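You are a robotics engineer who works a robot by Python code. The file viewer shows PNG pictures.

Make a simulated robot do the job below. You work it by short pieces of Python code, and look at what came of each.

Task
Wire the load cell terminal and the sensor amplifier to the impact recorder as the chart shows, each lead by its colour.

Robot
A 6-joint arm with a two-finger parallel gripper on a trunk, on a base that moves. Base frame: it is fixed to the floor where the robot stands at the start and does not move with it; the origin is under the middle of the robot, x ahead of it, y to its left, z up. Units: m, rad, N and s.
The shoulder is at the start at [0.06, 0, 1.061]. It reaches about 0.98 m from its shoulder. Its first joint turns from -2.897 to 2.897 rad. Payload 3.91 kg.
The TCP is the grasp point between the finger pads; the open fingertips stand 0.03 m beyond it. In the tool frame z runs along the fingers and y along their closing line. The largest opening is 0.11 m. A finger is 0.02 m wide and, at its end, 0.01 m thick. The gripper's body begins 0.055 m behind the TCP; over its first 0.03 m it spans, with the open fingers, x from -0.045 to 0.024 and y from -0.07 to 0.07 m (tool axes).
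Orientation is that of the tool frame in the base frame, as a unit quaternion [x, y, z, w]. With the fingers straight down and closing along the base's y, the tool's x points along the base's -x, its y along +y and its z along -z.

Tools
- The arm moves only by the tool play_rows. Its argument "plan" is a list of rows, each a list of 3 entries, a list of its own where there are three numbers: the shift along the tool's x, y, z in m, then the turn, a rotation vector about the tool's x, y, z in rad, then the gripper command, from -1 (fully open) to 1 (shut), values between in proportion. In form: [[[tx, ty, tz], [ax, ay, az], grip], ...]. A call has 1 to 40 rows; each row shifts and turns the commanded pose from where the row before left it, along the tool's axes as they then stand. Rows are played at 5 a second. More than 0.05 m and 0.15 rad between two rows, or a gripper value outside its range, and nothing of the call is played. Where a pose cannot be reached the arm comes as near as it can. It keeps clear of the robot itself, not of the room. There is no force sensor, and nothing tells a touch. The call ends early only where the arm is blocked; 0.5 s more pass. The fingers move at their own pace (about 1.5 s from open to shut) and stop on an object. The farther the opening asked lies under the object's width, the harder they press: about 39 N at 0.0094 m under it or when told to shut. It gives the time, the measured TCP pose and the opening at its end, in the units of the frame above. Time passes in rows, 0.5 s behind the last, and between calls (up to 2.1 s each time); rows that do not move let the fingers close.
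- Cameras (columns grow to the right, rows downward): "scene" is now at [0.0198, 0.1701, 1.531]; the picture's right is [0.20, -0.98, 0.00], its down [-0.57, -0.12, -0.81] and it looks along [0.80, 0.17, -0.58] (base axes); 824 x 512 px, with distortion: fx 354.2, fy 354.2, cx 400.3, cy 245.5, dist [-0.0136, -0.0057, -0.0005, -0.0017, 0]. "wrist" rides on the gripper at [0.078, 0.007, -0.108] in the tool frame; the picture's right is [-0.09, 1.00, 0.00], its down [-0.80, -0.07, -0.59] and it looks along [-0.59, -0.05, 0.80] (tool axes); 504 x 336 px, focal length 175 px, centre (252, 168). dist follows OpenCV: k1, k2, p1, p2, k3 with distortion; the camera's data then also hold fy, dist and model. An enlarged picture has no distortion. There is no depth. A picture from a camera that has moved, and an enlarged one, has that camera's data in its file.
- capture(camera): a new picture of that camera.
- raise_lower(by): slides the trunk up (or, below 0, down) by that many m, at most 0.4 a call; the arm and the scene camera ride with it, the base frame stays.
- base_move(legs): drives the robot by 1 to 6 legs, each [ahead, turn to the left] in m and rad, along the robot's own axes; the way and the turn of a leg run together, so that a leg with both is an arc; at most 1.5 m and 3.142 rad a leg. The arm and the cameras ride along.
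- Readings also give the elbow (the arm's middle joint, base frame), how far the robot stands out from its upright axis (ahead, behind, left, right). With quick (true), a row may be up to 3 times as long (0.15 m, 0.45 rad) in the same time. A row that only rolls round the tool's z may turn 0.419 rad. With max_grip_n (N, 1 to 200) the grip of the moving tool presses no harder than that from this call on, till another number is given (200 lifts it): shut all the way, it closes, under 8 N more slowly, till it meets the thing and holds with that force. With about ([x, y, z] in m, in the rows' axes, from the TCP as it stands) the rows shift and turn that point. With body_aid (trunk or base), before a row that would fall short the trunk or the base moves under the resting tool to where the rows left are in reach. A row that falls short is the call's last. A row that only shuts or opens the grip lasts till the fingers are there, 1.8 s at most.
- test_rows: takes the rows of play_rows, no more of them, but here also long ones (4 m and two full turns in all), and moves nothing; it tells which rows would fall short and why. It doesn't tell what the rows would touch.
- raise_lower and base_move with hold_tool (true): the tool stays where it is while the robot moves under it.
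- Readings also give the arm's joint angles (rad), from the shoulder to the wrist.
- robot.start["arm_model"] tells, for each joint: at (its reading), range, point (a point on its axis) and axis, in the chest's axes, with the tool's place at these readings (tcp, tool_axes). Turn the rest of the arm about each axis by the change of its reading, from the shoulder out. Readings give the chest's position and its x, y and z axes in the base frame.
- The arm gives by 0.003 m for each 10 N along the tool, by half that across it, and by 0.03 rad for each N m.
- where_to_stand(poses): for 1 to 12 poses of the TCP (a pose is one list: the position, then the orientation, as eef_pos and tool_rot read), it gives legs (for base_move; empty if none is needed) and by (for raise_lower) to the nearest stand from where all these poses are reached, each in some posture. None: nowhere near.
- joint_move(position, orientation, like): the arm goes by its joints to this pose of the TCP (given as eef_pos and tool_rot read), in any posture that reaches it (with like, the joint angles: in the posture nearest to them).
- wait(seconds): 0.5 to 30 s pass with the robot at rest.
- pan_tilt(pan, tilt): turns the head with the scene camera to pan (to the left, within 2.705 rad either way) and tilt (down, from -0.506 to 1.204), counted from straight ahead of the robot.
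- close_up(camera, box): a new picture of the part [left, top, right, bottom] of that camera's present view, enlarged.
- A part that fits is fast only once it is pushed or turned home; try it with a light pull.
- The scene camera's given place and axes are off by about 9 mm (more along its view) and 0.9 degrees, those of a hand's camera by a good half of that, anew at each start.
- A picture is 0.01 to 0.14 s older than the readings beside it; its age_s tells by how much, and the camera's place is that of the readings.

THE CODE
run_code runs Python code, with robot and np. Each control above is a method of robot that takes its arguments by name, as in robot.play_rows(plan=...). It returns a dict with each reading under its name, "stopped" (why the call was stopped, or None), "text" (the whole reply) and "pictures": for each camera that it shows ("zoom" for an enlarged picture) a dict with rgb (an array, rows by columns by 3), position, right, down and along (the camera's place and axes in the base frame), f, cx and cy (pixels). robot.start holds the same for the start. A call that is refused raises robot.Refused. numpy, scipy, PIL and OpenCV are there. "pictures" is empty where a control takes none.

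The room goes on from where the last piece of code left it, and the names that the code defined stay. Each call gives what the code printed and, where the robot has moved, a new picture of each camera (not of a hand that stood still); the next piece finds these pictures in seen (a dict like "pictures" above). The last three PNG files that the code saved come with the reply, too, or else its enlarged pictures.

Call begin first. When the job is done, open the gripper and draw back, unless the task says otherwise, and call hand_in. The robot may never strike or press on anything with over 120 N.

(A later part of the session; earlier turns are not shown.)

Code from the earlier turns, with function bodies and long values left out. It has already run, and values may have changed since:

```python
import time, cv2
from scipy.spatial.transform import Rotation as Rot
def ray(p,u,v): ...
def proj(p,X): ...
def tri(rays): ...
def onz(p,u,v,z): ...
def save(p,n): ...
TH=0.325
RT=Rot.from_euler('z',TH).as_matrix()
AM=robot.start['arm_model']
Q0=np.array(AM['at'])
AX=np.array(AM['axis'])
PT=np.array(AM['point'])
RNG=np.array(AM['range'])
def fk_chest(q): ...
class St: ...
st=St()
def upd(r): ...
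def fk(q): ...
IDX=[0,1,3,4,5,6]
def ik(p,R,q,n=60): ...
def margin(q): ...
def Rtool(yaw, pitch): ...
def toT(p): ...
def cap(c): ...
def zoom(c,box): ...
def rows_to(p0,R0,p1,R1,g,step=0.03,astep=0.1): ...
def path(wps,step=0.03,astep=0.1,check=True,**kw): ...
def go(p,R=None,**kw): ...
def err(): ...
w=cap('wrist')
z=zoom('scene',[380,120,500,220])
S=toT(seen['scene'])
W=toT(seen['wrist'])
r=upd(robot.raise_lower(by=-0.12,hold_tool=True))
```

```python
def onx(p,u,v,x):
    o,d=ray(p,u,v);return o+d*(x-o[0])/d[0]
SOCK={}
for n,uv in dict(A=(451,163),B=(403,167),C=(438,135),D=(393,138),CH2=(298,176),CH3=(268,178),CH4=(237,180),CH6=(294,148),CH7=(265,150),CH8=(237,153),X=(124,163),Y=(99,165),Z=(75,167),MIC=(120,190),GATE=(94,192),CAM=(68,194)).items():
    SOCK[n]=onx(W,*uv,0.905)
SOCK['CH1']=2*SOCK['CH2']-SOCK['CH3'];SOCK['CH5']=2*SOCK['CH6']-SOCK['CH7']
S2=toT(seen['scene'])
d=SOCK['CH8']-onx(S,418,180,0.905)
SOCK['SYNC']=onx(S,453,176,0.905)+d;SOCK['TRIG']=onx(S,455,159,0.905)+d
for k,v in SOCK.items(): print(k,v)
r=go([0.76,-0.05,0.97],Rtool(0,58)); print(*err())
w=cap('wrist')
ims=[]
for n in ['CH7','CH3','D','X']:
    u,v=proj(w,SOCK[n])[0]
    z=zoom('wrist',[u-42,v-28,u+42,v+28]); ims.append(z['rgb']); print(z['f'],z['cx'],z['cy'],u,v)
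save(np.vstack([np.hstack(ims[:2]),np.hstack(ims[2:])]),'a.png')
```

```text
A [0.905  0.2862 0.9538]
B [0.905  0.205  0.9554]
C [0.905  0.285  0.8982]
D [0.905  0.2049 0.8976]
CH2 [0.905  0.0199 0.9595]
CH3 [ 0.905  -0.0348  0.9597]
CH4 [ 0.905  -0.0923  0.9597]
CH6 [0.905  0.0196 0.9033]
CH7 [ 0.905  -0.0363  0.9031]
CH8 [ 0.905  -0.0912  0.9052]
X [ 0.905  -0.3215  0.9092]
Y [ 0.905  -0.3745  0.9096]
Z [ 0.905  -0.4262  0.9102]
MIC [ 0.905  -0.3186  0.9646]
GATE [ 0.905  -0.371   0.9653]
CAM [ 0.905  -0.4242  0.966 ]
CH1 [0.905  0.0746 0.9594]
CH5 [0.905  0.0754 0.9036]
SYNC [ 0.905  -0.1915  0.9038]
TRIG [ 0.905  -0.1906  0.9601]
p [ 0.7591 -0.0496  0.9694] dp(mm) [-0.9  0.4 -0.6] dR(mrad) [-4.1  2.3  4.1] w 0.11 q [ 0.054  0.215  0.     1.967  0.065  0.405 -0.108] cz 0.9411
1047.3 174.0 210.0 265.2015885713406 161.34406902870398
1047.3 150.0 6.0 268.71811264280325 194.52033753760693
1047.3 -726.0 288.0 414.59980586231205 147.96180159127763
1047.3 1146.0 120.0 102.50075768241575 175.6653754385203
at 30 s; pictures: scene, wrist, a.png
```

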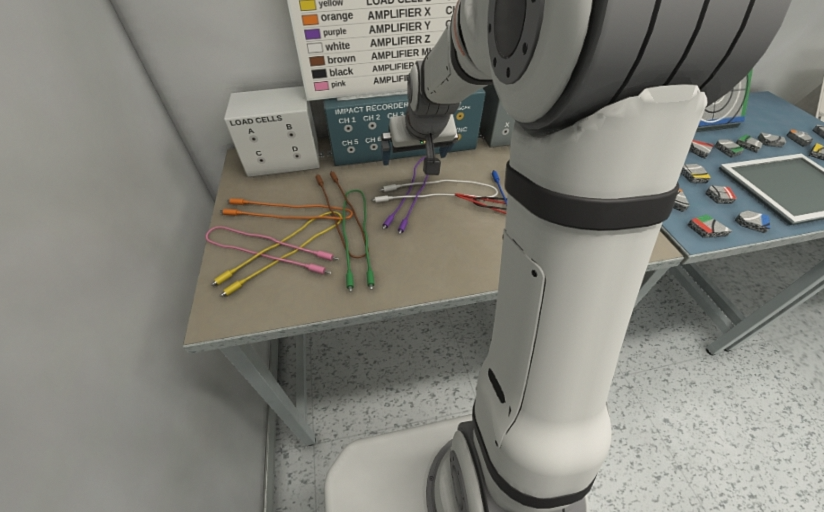

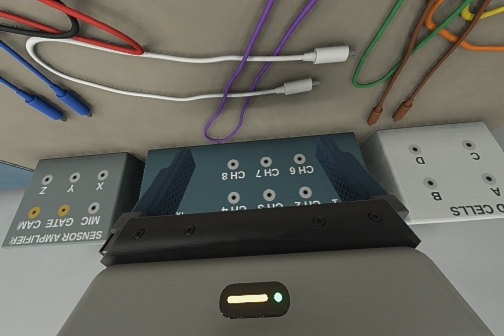

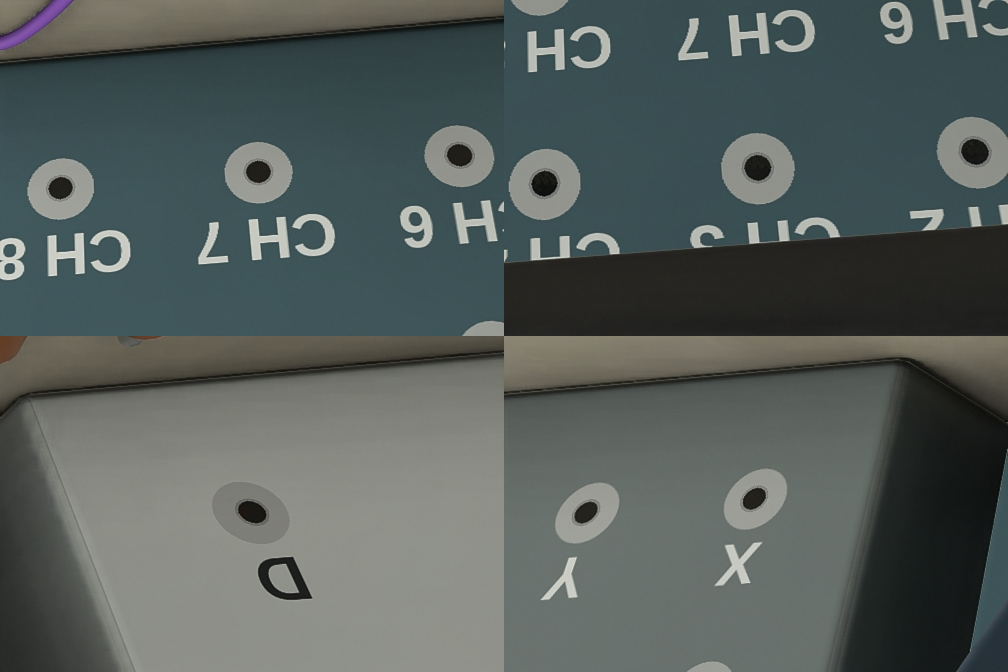

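```python
def zbox(u,v,hw=42,hh=28,Wd=504,Ht=336):
    u=int(round(min(max(u,hw),Wd-hw)));v=int(round(min(max(v,hh),Ht-hh)))
    return [u-hw,v-hh,u+hw,v+hh]
def find_hole(z,X,tol=0.012):
    u,v=proj(z,X)[0]; dist=(X-z['position'])@z['along']; s=z['f']/dist
    g=cv2.cvtColor(z['rgb'],cv2.COLOR_RGB2GRAY).astype(np.float32); g=cv2.GaussianBlur(g,(0,0),0.8)
    m=(g<72).astype(np.uint8)
    n,lab,stt,cen=cv2.connectedComponentsWithStats(m)
    best=None
    for i in range(1,n):
        a=stt[i,4]; r=np.sqrt(a/np.pi)/s
        if not 0.0012<r<0.0048: continue
        if np.hypot(*(cen[i]-[u,v]))>tol*s: continue
        x,y,w_,h_=stt[i,:4]
        if x<3 or y<3 or x+w_>g.shape[1]-3 or y+h_>g.shape[0]-3: continue
        ys,xs=np.nonzero(lab==i); C=np.cov(xs,ys); fill=a/(4*np.pi*np.sqrt(np.linalg.det(C)))
        if fill<0.97: continue
        mk=(lab==i).astype(np.uint8); k=max(3,int(0.002*s))
        ring=cv2.dilate(mk,cv2.getStructuringElement(cv2.MORPH_ELLIPSE,(2*k+1,2*k+1)))-cv2.dilate(mk,np.ones((5,5),np.uint8))
        if ring.sum()==0 or np.percentile(g[ring>0],5)<80: continue
        d=np.hypot(*(cen[i]-[u,v]))
        if best is None or d<best[0]: best=(d,cen[i]+0.5,r)
    return best
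def norm(z,uv): return np.array([(uv[0]-z['cx'])/z['f'],(uv[1]-z['cy'])/z['f']])
def camR(w): 
    M=np.stack([w['right'],w['down'],w['along']],1); U,_,Vt=np.linalg.svd(M); return U@Vt
VIEWS=[]
def collect(names=None):
    w=cap('wrist'); obs={}; zs=[]
    for n,X in SOCK.items():
        if names and n not in names: continue
        if (X-w['position'])@w['along']<0.05: continue
        u,v=proj(w,X)[0]
        if not(8<u<496 and 8<v<225): continue
        z=None
        for zz in zs:
            a,b=proj(zz,X)[0]
            if 50<a<454 and 50<b<286: z=zz
        if z is None: z=zoom('wrist',zbox(u,v)); zs.append(z)
        b=find_hole(z,X)
        if b: obs[n]=(norm(z,b[1]),b[2])
    V=dict(cp=w['position'],cR=camR(w),p=st.p.copy(),R=st.R.copy(),pc=st.pc.copy(),Rc=st.Rc.copy(),q=st.q.copy(),fk=fk(st.q)[:2],obs=obs)
    VIEWS.append(V); return V
def Rt(yaw,pitch,roll=0): return Rtool(yaw,pitch)@Rot.from_euler('z',roll,degrees=True).as_matrix()
t0=time.time()
V=collect(); print(list(V['obs']),time.time()-t0)
for p,a in [((0.80,0.0,0.95),(0,58,0)),((0.80,0.12,0.96),(0,58,0)),((0.80,0.24,0.95),(0,58,0)),((0.78,0.2,1.0),(-20,62,0)),((0.78,0.1,1.0),(20,62,10)),((0.78,0.02,1.04),(0,68,-20)),((0.78,-0.1,1.04),(0,68,20)),((0.80,-0.19,0.95),(0,58,0)),((0.80,-0.3,0.96),(0,58,0)),((0.80,-0.38,0.96),(0,58,0)),((0.78,-0.33,1.02),(20,64,0)),((0.78,-0.22,1.0),(-25,62,0))]:
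    go(p,Rt(*a)); V=collect(); print(*err()); print('   ',list(V['obs']))
print(time.time()-t0)
```

```text
['A', 'B', 'C', 'D', 'CH2', 'CH3', 'CH4', 'CH6', 'CH7', 'CH8', 'X', 'Y', 'Z', 'MIC', 'GATE', 'CAM'] 7.630474805831909
p [0.7981 0.0013 0.9487] dp(mm) [-1.9  1.3 -1.3] dR(mrad) [-4.1  2.3  4.1] w 0.11 q [-0.054  0.326  0.     1.868 -0.086  0.393  0.124] cz 0.9411
    ['A', 'B', 'C', 'D', 'CH3', 'CH4', 'CH6', 'CH7', 'X', 'Y', 'MIC', 'CH5', 'SYNC', 'TRIG']
p [0.7988 0.12   0.9597] dp(mm) [-1.2  0.  -0.3] dR(mrad) [0.9 2.  1.1] w 0.11 q [-0.29   0.361  0.     1.785 -0.332  0.478  0.546] cz 0.9411
    ['B', 'C', 'CH4', 'CH7', 'CH8', 'CH1', 'CH5', 'SYNC', 'TRIG']
p [0.7992 0.2406 0.9498] dp(mm) [-0.8  0.6 -0.2] dR(mrad) [0.9 2.  1.1] w 0.11 q [-0.497  0.475  0.     1.634 -0.475  0.583  0.84 ] cz 0.9411
    ['C', 'D', 'CH2', 'CH3', 'CH4', 'CH6', 'CH7', 'CH8', 'CH5']
p [0.78   0.2017 1.0008] dp(mm) [0.  1.7 0.8] dR(mrad) [-0.4  1.9  3.2] w 0.11 q [-0.487  0.412  0.     1.567 -0.469  0.876  1.087] cz 0.9411
    ['B', 'C', 'D', 'CH2', 'CH8', 'X', 'Y', 'Z', 'CH1', 'CH5', 'SYNC', 'TRIG']
p [0.7797 0.0995 1.0006] dp(mm) [-0.3 -0.5  0.6] dR(mrad) [-0.7  1.4 -2.1] w 0.11 q [-0.187  0.279  0.     1.768  0.131  0.616 -0.073] cz 0.9411
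    ['B', 'D', 'CH3', 'CH4', 'CH7', 'CH8', 'CH1', 'CH5', 'SYNC']
p [0.779  0.0202 1.0385] dp(mm) [-1.   0.2 -1.5] dR(mrad) [ 0.4 -0.5  1.1] w 0.11 q [-0.087  0.257  0.     1.662 -0.045  0.84  -0.239] cz 0.9411
    ['C', 'CH2', 'CH3', 'CH4', 'CH6', 'CH7', 'CH8', 'X', 'CH1', 'CH5', 'SYNC', 'TRIG']
p [ 0.7799 -0.0997  1.0407] dp(mm) [-0.1  0.3  0.7] dR(mrad) [-0.2  2.2  3.7] w 0.11 q [0.15  0.269 0.    1.641 0.073 0.855 0.161] cz 0.9411
    ['D', 'CH2', 'CH4', 'CH6', 'CH7', 'CH8', 'Z', 'CH1', 'CH5', 'SYNC', 'TRIG']
p [ 0.8004 -0.1884  0.9505] dp(mm) [0.4 1.6 0.5] dR(mrad) [-3.4  4.7 -4.2] w 0.11 q [ 0.325  0.384  0.     1.778  0.368  0.475 -0.606] cz 0.9411
    ['CH2', 'CH6', 'CH7', 'Y', 'Z', 'CAM', 'CH1', 'CH5', 'SYNC', 'TRIG']
p [ 0.7997 -0.2994  0.9608] dp(mm) [-0.3  0.6  0.8] dR(mrad) [-1.5  4.4 -3.7] w 0.11 q [ 0.513  0.475  0.     1.604  0.457  0.616 -0.826] cz 0.9411
    ['CH3', 'CH7', 'CH8', 'X', 'Y', 'MIC', 'GATE']
p [ 0.7993 -0.379   0.9584] dp(mm) [-0.7  1.  -1.6] dR(mrad) [-0.9  4.8 -5.9] w 0.11 q [ 0.632  0.578  0.     1.433  0.483  0.724 -0.925] cz 0.9411
    []
p [ 0.7798 -0.3308  1.0205] dp(mm) [-0.2 -0.8  0.5] dR(mrad) [ 0.4 -3.6  3.6] w 0.11 q [ 0.604  0.51   0.     1.351  0.428  1.044 -1.126] cz 0.9411
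    ['A', 'B', 'C', 'D', 'CH2', 'CH3', 'CH6', 'CH7', 'MIC', 'GATE', 'CH1', 'CH5', 'SYNC', 'TRIG']
p [ 0.7764 -0.219   1.    ] dp(mm) [-3.6  1.  -0. ] dR(mrad) [-2.7 -6.6  4.1] w 0.11 q [ 0.309  0.318  0.     1.714 -0.101  0.62   0.194] cz 0.9411
    ['CH3', 'CH4', 'CH7', 'CH8', 'X', 'Y', 'MIC', 'GATE', 'CAM', 'SYNC', 'TRIG']
94.96440577507019
at 48 s; pictures: scene, wrist, 232_zoom.png, 233_zoom.png, 234_zoom.png
```

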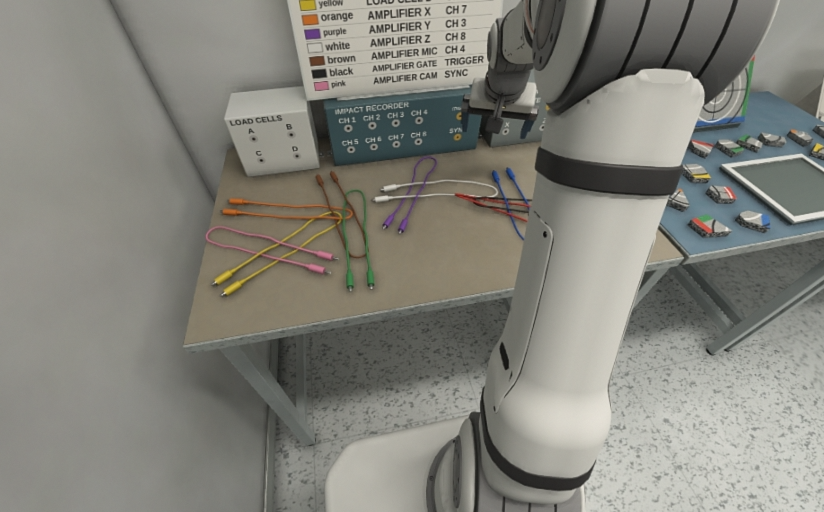

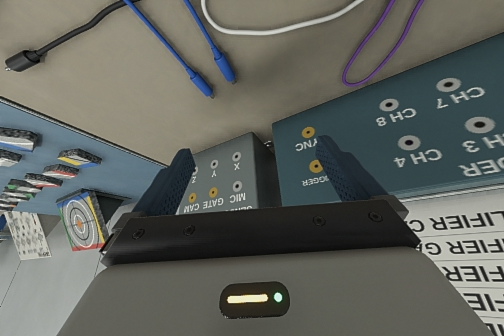

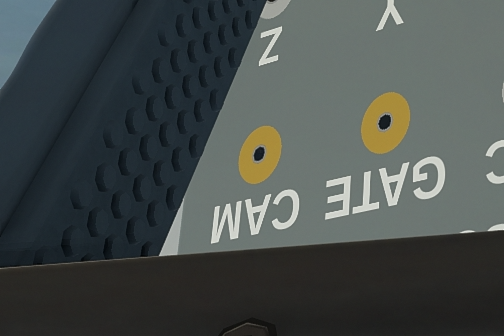

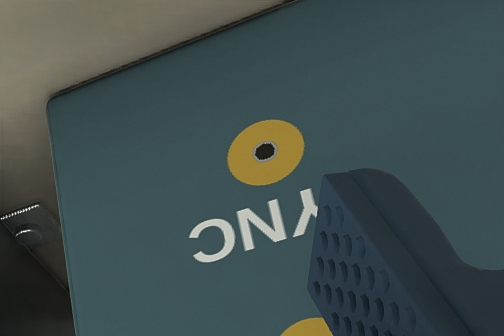

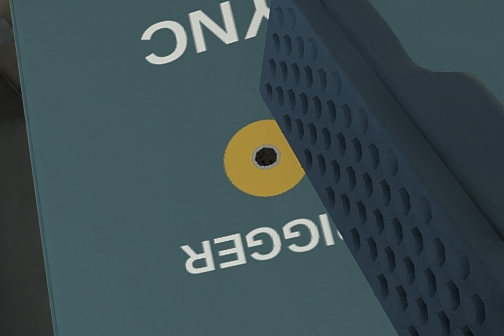

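```python
from scipy.optimize import least_squares
NAMES=list(SOCK)
C0p=np.mean([V['R'].T@(V['cp']-V['p']) for V in VIEWS],0); C0R=Rot.from_matrix([V['R'].T@V['cR'] for V in VIEWS]).mean().as_matrix()
print(C0p,C0R)
for V in VIEWS:
    tR=V['cR']@C0R.T; tp=V['cp']-tR@C0p; V['tp']=tp;V['tR']=tR
    f=lambda p,R:(np.round((p-tp)*1000,1),np.round(Rot.from_matrix(R@tR.T).as_rotvec()*1000,1))
    print('eef',*f(V['p'],V['R']),'cmd',*f(V['pc'],V['Rc']),'fk',*f(*V['fk']))
def BA(src,free=False,sp=0.001,sr=0.002):
    Vs=[V for V in VIEWS if len(V['obs'])>=3]
    def unpack(x):
        return C0p+x[:3],C0R@Rot.from_rotvec(x[3:6]).as_matrix(),1+x[6],x[7:7+60].reshape(20,3),x[67:].reshape(-1,6)
    def res(x,det=False):
        cp,cR,fs,P,D=unpack(x);out=[];dets=[]
        for k,V in enumerate(Vs):
            p,R={'cam':(V['tp'],V['tR']),'eef':(V['p'],V['R']),'cmd':(V['pc'],V['Rc']),'fk':V['fk']}[src]
            if free: p=p+D[k,:3];R=Rot.from_rotvec(D[k,3:]).as_matrix()@R
            o=p+R@cp;M=R@cR
            ii=[NAMES.index(n) for n in V['obs']]; ob=np.array([v[0] for v in V['obs'].values()])
            c=(P[ii]-o)@M; e=(c[:,:2]/c[:,2:]*fs-ob)*1047
            out.append(e.ravel());dets.append(e)
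        if det: return dets
        if free: out+=[(D[:,:3]/sp*0.4).ravel(),(D[:,3:]/sr*0.4).ravel()]
        return np.concatenate(out)
    x0=np.r_[np.zeros(7),np.array([SOCK[n] for n in NAMES]).ravel(),np.zeros(6*len(Vs) if free else 0)]
    s=least_squares(res,x0,loss='soft_l1',f_scale=1.0,x_scale=1e-3)
    e=np.concatenate(res(s.x,True)); print(src,free,'median',np.median(np.linalg.norm(e,axis=1)),'max',np.abs(e).max(),'mount',s.x[:7])
    return unpack(s.x)
for src in('cam','eef','cmd','fk'): o=BA(src)
o=BA('cam',True)
print(np.round(o[4]*1000,1))
for n,P in zip(NAMES,o[3]): print(n,P)
```

```text
[ 0.078   0.0067 -0.1084] [[-0.0886 -0.8004 -0.5929]
 [ 0.9961 -0.071  -0.053 ]
 [ 0.0004 -0.5953  0.8035]]
eef [-0.4  0.5 -0.4] [ 0.5 -0.7  3.6] cmd [0.5 0.  0.2] [ 4.6 -3.  -0.5] fk [-0.7  2.4 -1.2] [ 0.7 -0.5  2. ]
eef [-0.8 -0.6 -1.2] [-1.3  0.1  2. ] cmd [ 1.1 -1.9  0.1] [ 2.9 -2.2 -2.1] fk [-0.7  0.5 -0.9] [-1.6 -0.6 -1.2]
eef [-0.4 -0.1  1.3] [-0.5 -0.4  1.2] cmd [ 0.7 -0.1  1.6] [-1.4 -2.4  0.1] fk [0.1 2.5 0.3] [ 0.6 -2.6  2.1]
eef [-0.1  0.   0.7] [-1.1  0.7 -0.7] cmd [ 0.8 -0.6  0.9] [-2.  -1.3 -1.8] fk [-0.1  0.6 -0.6] [ 0.5 -0.8 -2.2]
eef [0.9 1.7 0.1] [-0.1  1.3 -1.7] cmd [ 0.9  0.  -0.7] [ 0.3 -0.6 -4.9] fk [ 1.   1.5 -1.2] [ 1.4 -0.7 -1.9]
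eef [ 0.3 -1.   0.5] [-1.7  0.1 -0.1] cmd [ 0.6 -0.5 -0.1] [-0.9 -1.3  2. ] fk [-0.7  1.2 -1.9] [-0.2 -0.1  1.4]
eef [ 0.1  1.1 -1. ] [ 0.6 -0.  -0.8] cmd [1.  0.9 0.5] [ 0.2  0.5 -1.9] fk [-0.3  1.3 -2. ] [-1.   0.3  0.5]
eef [-0.9 -0.2 -0.8] [ 1.  -0.8  1. ] cmd [-0.8 -0.5 -1.5] [ 1.1 -3.  -2.6] fk [-1.   1.2 -2.6] [ 0.2 -0.5 -0.1]
eef [ 0.8  0.2 -0.9] [ 0.5  1.4 -1.7] cmd [ 0.4 -1.4 -1.4] [ 4.  -3.3  2.6] fk [-0.6  1.4 -2.5] [ 2.   0.3 -0. ]
eef [-0.1 -0.4  1.3] [ 0.5 -0.3 -0.7] cmd [ 0.3 -1.   0.5] [ 2.  -4.6  3. ] fk [-0.2  1.6 -1.1] [-0.6 -0.6  1.6]
eef [ 0.7 -0.3 -0.9] [ 0.2  0.3 -3.7] cmd [ 1.4 -1.3  0.7] [ 1.1 -4.5  2.2] fk [-0.3  0.1 -1.3] [-0.2 -0.9 -2.4]
eef [ 1.3 -0.1  0.8] [ 1.8 -0.2  1.8] cmd [1.5 0.8 0.3] [ 1.4  3.4 -1.9] fk [ 0.4  1.4 -1.5] [ 1.3  0.1 -0.5]
eef [-1.2  0.1  0. ] [-0.6 -1.4 -0.5] cmd [ 2.4 -0.9  0. ] [ 2.   5.1 -4.6] fk [ 0.8  0.5 -1.9] [ 0.5 -1.2 -1.2]
cam False median 3.141911686492325 max 11.56902067295327 mount [ 0.0046 -0.0017  0.0048  0.0017  0.0045  0.0156  0.0055]
eef False median 3.411447165079468 max 9.756444783531082 mount [ 0.006  -0.0003  0.0062  0.0029  0.0037  0.0154  0.0093]
cmd False median 1.9345285993956867 max 12.832001719835755 mount [ 0.0081 -0.0008  0.0038 -0.0001  0.0063  0.0154  0.008 ]
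fk False median 1.3995622355694493 max 6.047113313806843 mount [ 0.0038 -0.0035  0.0029  0.0043  0.0069  0.0163 -0.0028]
cam True median 0.052541841816564974 max 0.21743361093494507 mount [ 0.0027 -0.0019  0.0031  0.0053  0.0049  0.0154 -0.0006]
[[-0.2  0.6  0.5 -0.4 -0.4  1.8]
 [-0.3 -1.  -0.1 -2.4  0.7 -1. ]
 [ 0.2  0.8  0.8  0.2 -0.2  0.3]
 [ 0.  -0.7  0.1 -0.6  0.5 -1.1]
 [ 0.8  0.5  0.1  0.8 -0.5 -0.4]
 [-0.3 -0.2 -0.4 -0.  -0.1  1.4]
 [-0.2  0.2  0.1 -0.4 -0.1  0.1]
 [-0.9  0.1 -0.9  0.2  0.5  0.4]
 [-0.2 -0.2 -1.1  1.5  0.3 -0.4]
 [-0.2 -0.2  0.7  0.8 -0.2 -0.6]
 [ 0.6  0.1  0.1  0.8  0.3 -0.4]
 [ 0.8 -0.2  0.1 -0.9 -0.5  0.1]]
A [0.8964 0.2787 0.9577]
B [0.8961 0.1986 0.9578]
C [0.8963 0.2787 0.9027]
D [0.8961 0.1986 0.9027]
CH2 [0.8957 0.0195 0.9579]
CH3 [ 0.8956 -0.0345  0.9579]
CH4 [ 0.8955 -0.0885  0.9579]
CH6 [0.8957 0.0195 0.9028]
CH7 [ 0.8955 -0.0345  0.9029]
CH8 [ 0.8954 -0.0886  0.9029]
X [ 0.8949 -0.3117  0.903 ]
Y [ 0.8948 -0.3618  0.903 ]
Z [ 0.8947 -0.4119  0.9031]
MIC [ 0.8949 -0.3117  0.9581]
GATE [ 0.8949 -0.3618  0.9581]
CAM [ 0.895  -0.412   0.9581]
CH1 [0.8958 0.0736 0.9579]
CH5 [0.8958 0.0735 0.9028]
SYNC [ 0.8953 -0.1867  0.9029]
TRIG [ 0.8953 -0.1866  0.958 ]
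at 48 s; pictures: none, as the robot has not moved
```

```python
def BA2():
    Vs=[V for V in VIEWS if len(V['obs'])>=3]
    def unpack(x): return C0p+x[:3],C0R@Rot.from_rotvec(x[3:6]).as_matrix(),x[6:66].reshape(20,3),x[66:].reshape(-1,6)
    low=[NAMES.index(n) for n in 'C D CH5 CH6 CH7 CH8 SYNC X Y Z'.split()];up=[NAMES.index(n) for n in 'A B CH1 CH2 CH3 CH4 TRIG MIC GATE CAM'.split()]
    def res(x):
        cp,cR,P,D=unpack(x);out=[]
        for k,V in enumerate(Vs):
            p=V['tp']+D[k,:3];R=Rot.from_rotvec(D[k,3:]).as_matrix()@V['tR']
            o=p+R@cp;M=R@cR
            ii=[NAMES.index(n) for n in V['obs']]; ob=np.array([v[0] for v in V['obs'].values()])
            c=(P[ii]-o)@M; out.append(((c[:,:2]/c[:,2:]-ob)*1047/0.1).ravel())
            for pp,RR in((V['tp'],V['tR']),(V['p'],V['R'])):
                out.append((p-pp)/0.0006);out.append(Rot.from_matrix(R@RR.T).as_rotvec()/0.0012)
        out.append((P[low,2]-P[low,2].mean())/0.00005);out.append((P[up,0]-P[low,0])/0.00005);out.append((P[up,1]-P[low,1])/0.00005)
        return np.concatenate(out)
    x0=np.r_[np.zeros(6),o[3].ravel(),np.zeros(6*len(Vs))]
    s=least_squares(res,x0,loss='soft_l1',f_scale=2.0,x_scale=1e-3)
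    cov=np.linalg.inv(s.jac.T@s.jac); print(s.x[:6],np.sqrt(np.diag(cov))[:9])
    return unpack(s.x)
CP,CR,P,D=BA2()
for n,X in zip(NAMES,P): SOCK[n]=X; print(n,np.round(X,5), np.round(np.mean([V['obs'][n][1] for V in VIEWS if n in V['obs']])*2000,2))
print(CP,CR)
def grip(g,n=1,**kw):
    st.g=g; return upd(robot.play_rows(plan=[[[0,0,0],[0,0,0],float(g)]]*n,**kw))
def gw(w): return 1-2*w/0.11
def toolcam(z):
    z=dict(z); z['position']=CP.copy(); z['right'],z['down'],z['along']=CR.T; return z
go([0.72,-0.2,1.0],Rt(0,62))
FI={}
for wd in (0.06,0.03,0.0):
    grip(gw(wd)); print(st.w)
    FI[wd]=toolcam(zoom('wrist',[189,126,315,210]))
save(np.vstack([FI[k]['rgb'] for k in FI]),'a.png')
save(zoom('scene',[440,90,560,190]),'b.png')
```

```text
[ 0.0037 -0.0013  0.0054  0.0044  0.005   0.0161] [0.0008 0.0006 0.0015 0.0004 0.0007 0.0004 0.0006 0.0007 0.0016]
A [0.8968 0.2794 0.9555] 5.87
B [0.8966 0.1993 0.9556] 6.3
C [0.8968 0.2794 0.9005] 6.07
D [0.8966 0.1994 0.9005] 6.16
CH2 [0.8962 0.0202 0.9556] 6.09
CH3 [ 0.896  -0.0339  0.9556] 6.58
CH4 [ 0.896  -0.0879  0.9556] 6.61
CH6 [0.8962 0.0202 0.9005] 6.08
CH7 [ 0.8961 -0.0339  0.9005] 6.24
CH8 [ 0.8959 -0.0879  0.9005] 6.1
X [ 0.8954 -0.3112  0.9005] 5.8
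Y [ 0.8953 -0.3613  0.9005] 5.75
Z [ 0.8952 -0.4113  0.9005] 5.35
MIC [ 0.8953 -0.3112  0.9556] 6.29
GATE [ 0.8953 -0.3612  0.9556] 4.28
CAM [ 0.8952 -0.4113  0.9555] 4.14
CH1 [0.8963 0.0742 0.9556] 6.15
CH5 [0.8963 0.0742 0.9005] 5.97
SYNC [ 0.8958 -0.1861  0.9005] 4.06
TRIG [ 0.8958 -0.186   0.9555] 4.17
[ 0.0817  0.0054 -0.1029] [[-0.0985 -0.8015 -0.5898]
 [ 0.9951 -0.0872 -0.0477]
 [-0.0132 -0.5916  0.8061]]
0.0605
0.0304
0.0001
at 52 s; pictures: scene, wrist, a.png, b.png
```

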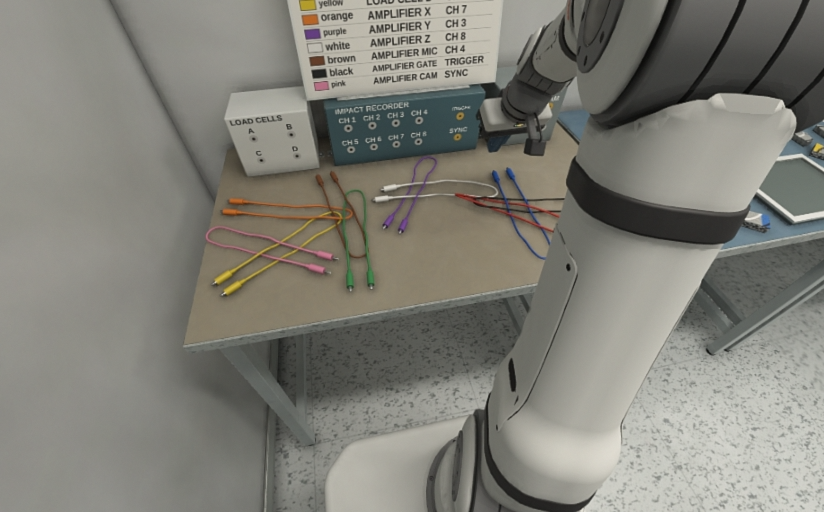

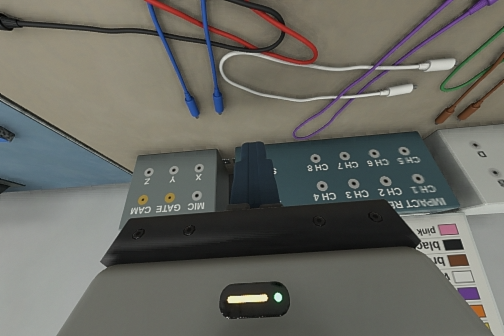

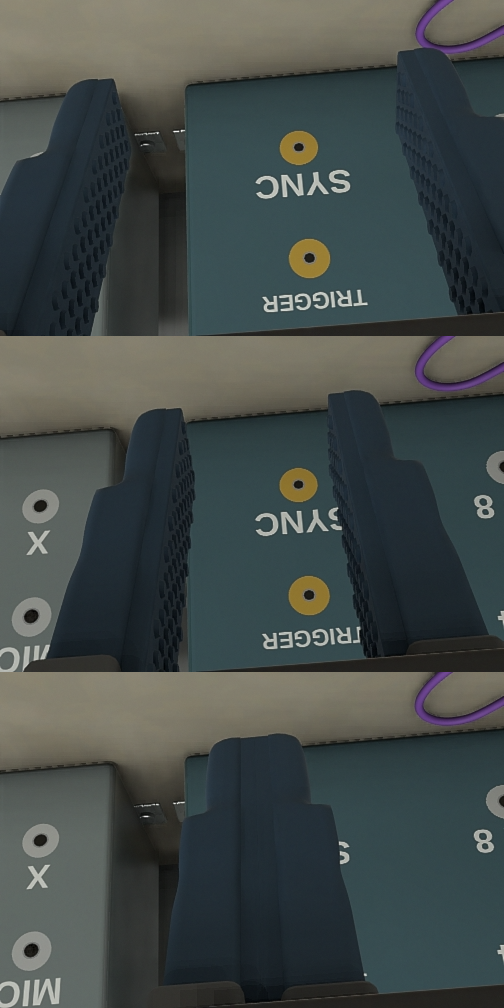

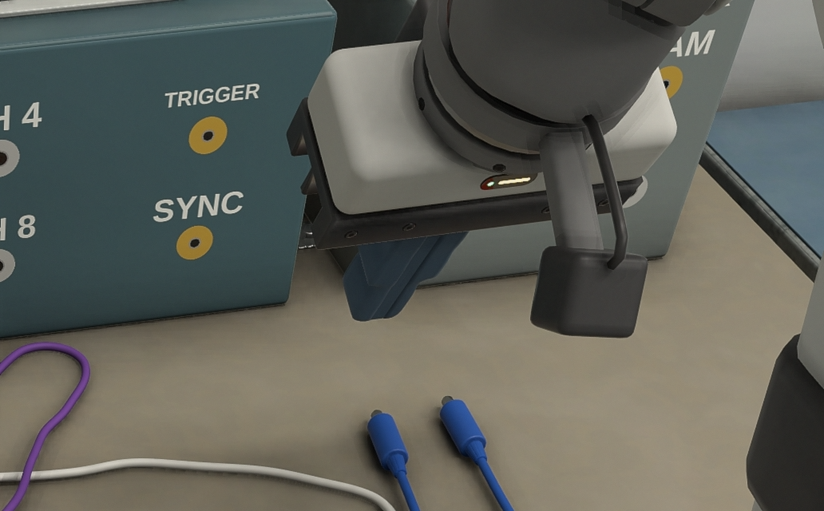

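```python
def sh(r_,dy): return (r_[0]+np.array([0,dy,0]),r_[1])
print('near corner',tri([sh(ray(FI[0.06],115,80),0.03),sh(ray(FI[0.03],181,72),0.015),ray(FI[0.0],241,65),sh(ray(FI[0.06],397,52),-0.03),sh(ray(FI[0.03],328,58),-0.015)]))
print('far corner',tri([sh(ray(FI[0.06],133,148),0.03),sh(ray(FI[0.06],395,125),-0.03)]))
def mkcam(z,p,R):
    z=dict(z); z['position']=p+R@CP; z['right'],z['down'],z['along']=(R@CR).T; return z
def tool_from_cam(w):
    tR=camR(w)@C0R.T; return w['position']-tR@C0p,tR
def est_pose(w):
    p,R=tool_from_cam(w)
    return (p+st.p)/2,Rot.from_matrix([R,st.R]).mean().as_matrix()
def find_hole(z,X,tol=0.006):
    u,v=proj(z,X)[0]; dist=(X-z['position'])@z['along']; s=z['f']/dist
    g=cv2.cvtColor(z['rgb'],cv2.COLOR_RGB2GRAY).astype(np.float32); g=cv2.GaussianBlur(g,(0,0),0.8)
    a=np.linspace(0,2*np.pi,24,endpoint=False)
    rp=proj(z,X+0.0062*np.stack([0*a,np.cos(a),np.sin(a)],1)).round().astype(int)
    ok=(rp[:,0]>=0)&(rp[:,0]<g.shape[1])&(rp[:,1]>=0)&(rp[:,1]<g.shape[0])
    if ok.sum()<20: return None
    lvl=np.median(g[rp[ok,1],rp[ok,0]])
    if lvl<55: return None
    th=0.58*lvl
    n,lab,stt,cen=cv2.connectedComponentsWithStats((g<th).astype(np.uint8))
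    best=None
    for i in range(1,n):
        a=stt[i,4]; r=np.sqrt(a/np.pi)/s
        if not 0.0012<r<0.0042: continue
        if np.hypot(*(cen[i]-[u,v]))>tol*s: continue
        x,y,w_,h_=stt[i,:4]
        if x<3 or y<3 or x+w_>g.shape[1]-3 or y+h_>g.shape[0]-3: continue
        mk=(lab==i).astype(np.uint8)
        cs,_=cv2.findContours(mk,cv2.RETR_EXTERNAL,cv2.CHAIN_APPROX_NONE); cv2.drawContours(mk,cs,-1,1,-1)
        ys,xs=np.nonzero(mk); C=np.cov(xs,ys); fill=len(xs)/(4*np.pi*np.sqrt(np.linalg.det(C)))
        if fill<0.975: continue
        k=max(3,int(0.002*s))
        ring=cv2.dilate(mk,cv2.getStructuringElement(cv2.MORPH_ELLIPSE,(2*k+1,2*k+1)))-cv2.dilate(mk,np.ones((5,5),np.uint8))
        if ring.sum()==0 or np.percentile(g[ring>0],5)<th: continue
        c=np.array([xs.mean(),ys.mean()]); d=np.hypot(*(c-[u,v]))
        if best is None or d<best[0]: best=(d,c+0.5,r)
    return best
def locate(names=None,maxn=12,verbose=True,skip=()):
    """tool pose refined with the free sockets in view"""
    w=cap('wrist'); p0,R0=est_pose(w); wc=mkcam(w,p0,R0); obs={}; zs=[]
    cand=[]
    for n,X in SOCK.items():
        if (names and n not in names) or n in skip or n in DONE: continue
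        if (X-wc['position'])@wc['along']<0.05: continue
        u,v=proj(wc,X)[0]
        if 8<u<496 and 8<v<222-(u-100)*0.058: cand.append((np.linalg.norm(X-p0),n,X,u,v))
    for _,n,X,u,v in sorted(cand,key=lambda c:c[0]):
        if len(obs)>=maxn: break
        z=None
        for zz in zs:
            a,b=proj(zz,X)[0]
            if 50<a<454 and 50<b<286: z=zz
        if z is None: z=mkcam(zoom('wrist',zbox(u,v,63,42)),p0,R0); zs.append(z)
        b=find_hole(z,X)
        if b: obs[n]=norm(z,b[1])
    if not obs: 
        if verbose: print('no sockets'); 
        return p0,R0,wc
    Pw=np.array([SOCK[n] for n in obs]);ob=np.array(list(obs.values()))
    def res(x):
        p=p0+x[:3];R=Rot.from_rotvec(x[3:]).as_matrix()@R0
        c=(Pw-p-R@CP)@(R@CR)
        return np.r_[((c[:,:2]/c[:,2:]-ob)*1047/0.25).ravel(),x[:3]/0.0006,x[3:]/0.001]
    s=least_squares(res,np.zeros(6),loss='soft_l1',f_scale=2.0,x_scale=1e-3)
    p=p0+s.x[:3];R=Rot.from_rotvec(s.x[3:]).as_matrix()@R0
    if verbose: print('locate',list(obs),'corr',np.round(s.x*1000,1),'maxres px',round(np.abs(s.fun[:-6]).max()*0.25,2))
    return p,R,mkcam(w,p,R)
DONE=set()
grip(gw(0.06))
p,R,wc=locate()
FX=lambda y: 0.8961+0.0022*y
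z=mkcam(zoom('wrist',[270,115,354,171]),p,R); save(cv2.resize(z['rgb'],None,fx=2,fy=2,interpolation=cv2.INTER_CUBIC),'a.png')
g=cv2.cvtColor(z['rgb'],cv2.COLOR_RGB2GRAY).astype(float)
for u in (200,300,400,480):
    col=g[:,u-2:u+3].mean(1); v=np.argmin(col[:200]); print(u,v,onx(z,u+.5,v+.5,FX(-0.1)))
```

```text
near corner (array([0.0128, 0.0002, 0.0275]), [np.float64(0.0009970258330705489), np.float64(8.810566828776802e-05), np.float64(0.002227588807599637), np.float64(0.0002517130247775504), np.float64(0.0009692616734808924)])
far corner (array([-0.0067,  0.0008,  0.0296]), [np.float64(5.6719828338275166e-05), np.float64(5.671982833826416e-05)])
locate ['TRIG', 'SYNC', 'GATE', 'CH3', 'Y', 'CH7', 'CAM', 'CH2', 'Z', 'CH6', 'CH1', 'CH5'] corr [ 0.2 -0.3 -0.1 -0.1  0.3  0. ] maxres px 0.16
200 159 [ 0.8959 -0.1052  0.8605]
300 150 [ 0.8959 -0.0727  0.8605]
400 141 [ 0.8959 -0.0404  0.8606]
480 134 [ 0.8959 -0.0148  0.8607]
at 53 s; pictures: scene, wrist, a.png
```

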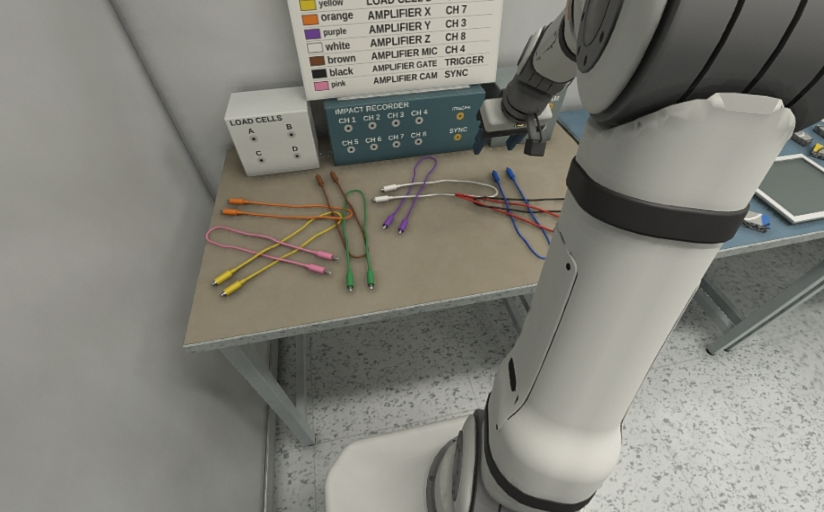

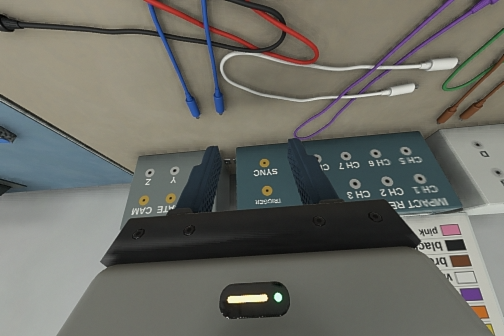

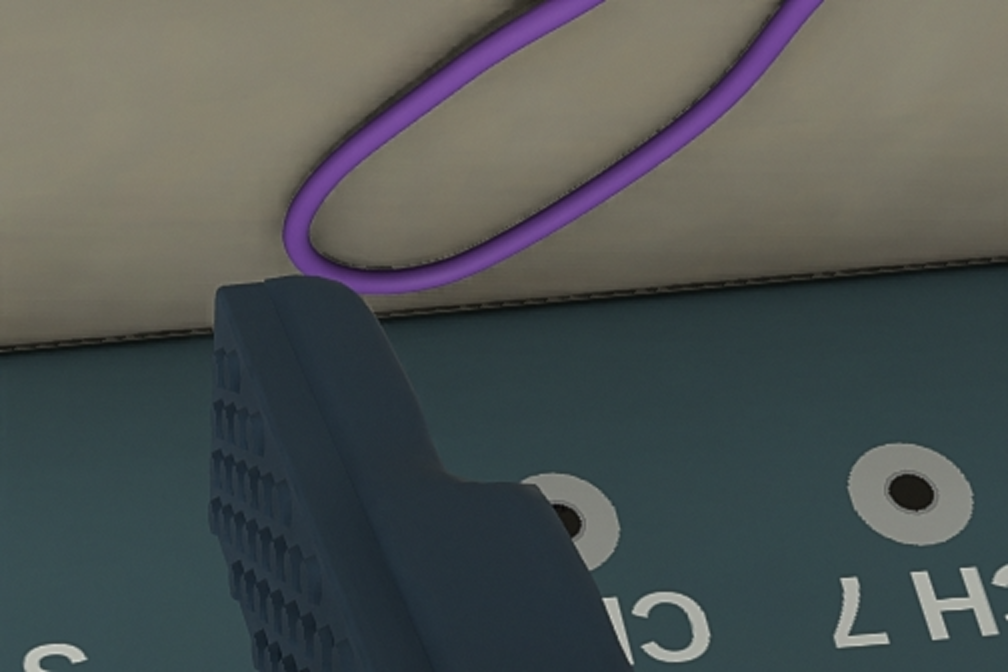

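```python
print('near corner',tri([sh(ray(FI[0.06],115,80),0.03025),sh(ray(FI[0.03],181,72),0.0152),sh(ray(FI[0.06],397,52),-0.03025),sh(ray(FI[0.03],328,58),-0.0152)]))
ZT=0.8602
def pj(p,X):
    X=X-p['position']; d=X@p['along']
    return (X@p['right'])/d*p['f']+p['cx'],(X@p['down'])/d*p['f']+p['cy'],d
def ortho(cams,x0,x1,y0,y1,res=0.001,z=ZT+0.006,grid=0.05):
    xs=np.arange(x1,x0,-res)-res/2;ys=np.arange(y1,y0,-res)-res/2
    X=np.stack(list(np.meshgrid(xs,ys,indexing='ij'))+[np.full((len(xs),len(ys)),z)],-1)
    out=np.zeros(X.shape[:2]+(3,),np.uint8);best=np.zeros(X.shape[:2])
    for c in cams:
        u,v,d=pj(c,X);H,Wd=c['rgb'].shape[:2]
        ok=(d>0.02)&(u>1)&(u<Wd-1)&(v>1)&(v<H-1)
        if c.get('wrist',True):
            uu=(u-c['cx'])/c['f']*174.6+252;vv=(v-c['cy'])/c['f']*174.6+168
            ok&=vv<(220-(uu-100)*0.058)
        dist=np.linalg.norm(X-c['position'],axis=-1)
        sc=np.where(ok,c['f']/d*((c['position'][2]-z)/dist)**3,0)
        im=cv2.remap(c['rgb'],(u-.5).astype(np.float32),(v-.5).astype(np.float32),cv2.INTER_LINEAR)
        m=sc>best;out[m]=im[m];best[m]=sc[m]
    if grid:
        for x in np.arange(np.ceil(x0/grid),np.floor(x1/grid)+1)*grid:
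            r_=int((x1-x)/res); cv2.putText(out,f'{x:.2f}',(2,r_+4),0,0.4,(255,255,0),1)
            for y in np.arange(np.ceil(y0/grid),np.floor(y1/grid)+1)*grid:
                cv2.drawMarker(out,(int((y1-y)/res),r_),(0,255,255),cv2.MARKER_CROSS,5,1)
        for y in np.arange(np.ceil(y0/grid),np.floor(y1/grid)+1)*grid:
            cv2.putText(out,f'{y:.2f}',(int((y1-y)/res)-14,out.shape[0]-4),0,0.4,(255,255,0),1)
    return out
def tiles(boxes=None):
    w=cap('wrist');p,R=est_pose(w)
    boxes=boxes or [[a,b,a+180,b+120] for a in(0,162,324) for b in(0,105)]
    return [mkcam(zoom('wrist',b),p,R) for b in boxes]
grip(-1)
T=[]
for y in(-0.3,-0.05,0.2):
    go([0.64,y,1.08],Rt(0,106)); print(*err()); T+=tiles()
save(ortho(T,0.45,0.93,-0.55,0.42,0.0008),'a.png')
```

```text
near corner (array([0.0118, 0.0007, 0.0291]), [np.float64(0.00037428450968703163), np.float64(0.0004863658896579008), np.float64(0.0001936514458937933), np.float64(0.00041678205232338486)])
p [ 0.6402 -0.2994  1.0803] dp(mm) [0.2 0.6 0.3] dR(mrad) [-0.6 -0.5  3.7] w 0.1098 q [ 0.511  0.398  0.     1.325 -0.136  1.66  -0.508] cz 0.9411
p [ 0.6397 -0.0494  1.0792] dp(mm) [-0.3  0.6 -0.8] dR(mrad) [-2.2  1.7  3.9] w 0.1098 q [ 0.051  0.216  0.     1.588 -0.016  1.614 -0.049] cz 0.9411
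p [0.6395 0.1992 1.0801] dp(mm) [-0.5 -0.8  0.1] dR(mrad) [-3.4 -2.1  0.1] w 0.1098 q [-0.431  0.34   0.     1.41   0.112  1.644  0.424] cz 0.9411
at 61 s; pictures: scene, wrist, a.png
```

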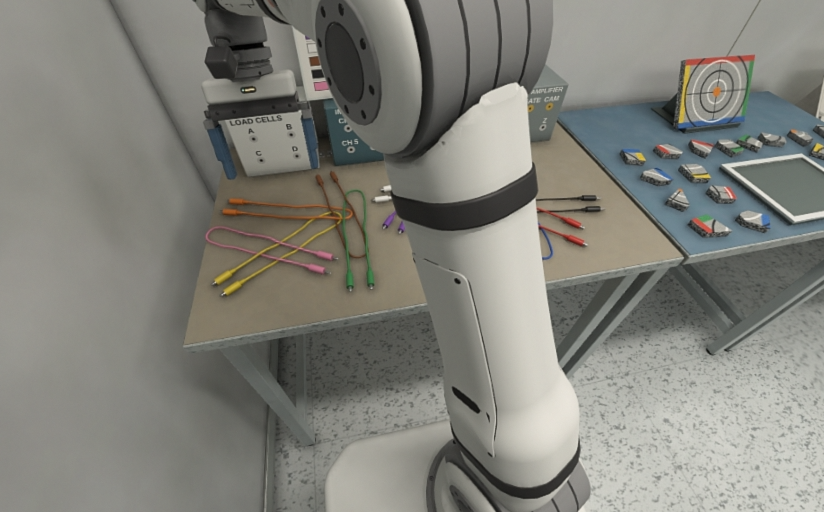

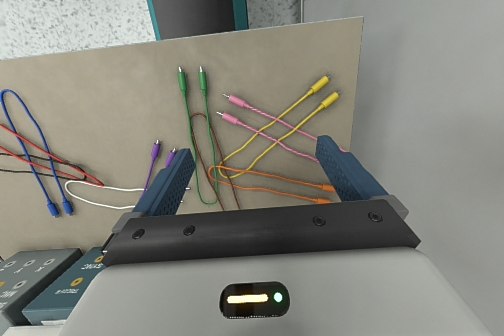

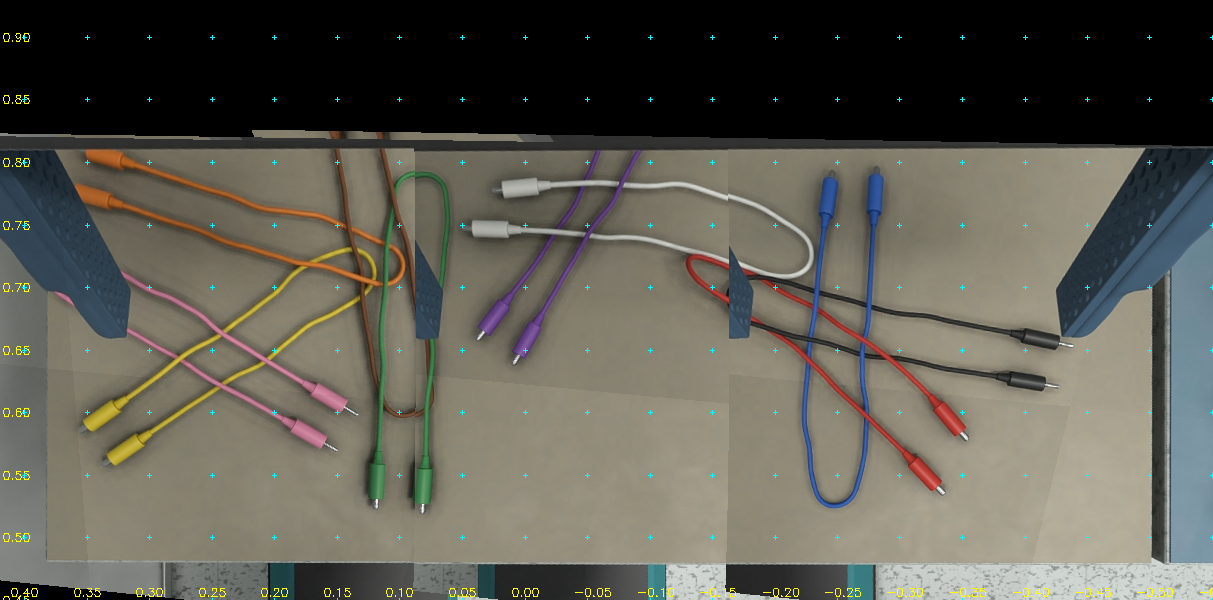

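```python
go([0.61,0.12,0.94],Rt(0,106)); print(*err())
w=cap('wrist');p,R=est_pose(w);wc=mkcam(w,p,R)
ims=[];ZZ=[]
for X in ([0.545,0.10,ZT+0.006],[0.595,0.16,ZT+0.006]):
    u,v=proj(wc,X)[0]; print(u,v)
    z=mkcam(zoom('wrist',zbox(u,v,54,36)),p,R); ZZ.append(z)
    ims.append(ortho([z],X[0]-0.04,X[0]+0.04,X[1]-0.04,X[1]+0.04,0.000125,z=ZT+0.0065,grid=0.01))
save(np.hstack(ims),'a.png')
```

```text
p [0.61   0.1204 0.9392] dp(mm) [-0.   0.4 -0.8] dR(mrad) [-0.9 -2.5  3.8] w 0.1098 q [-0.305  0.302  0.     1.862  0.087  1.244  0.267] cz 0.9411
228.2305693857136 90.68531935567009
288.2176190752229 134.11694415109238
at 63 s; pictures: scene, wrist, a.png
```

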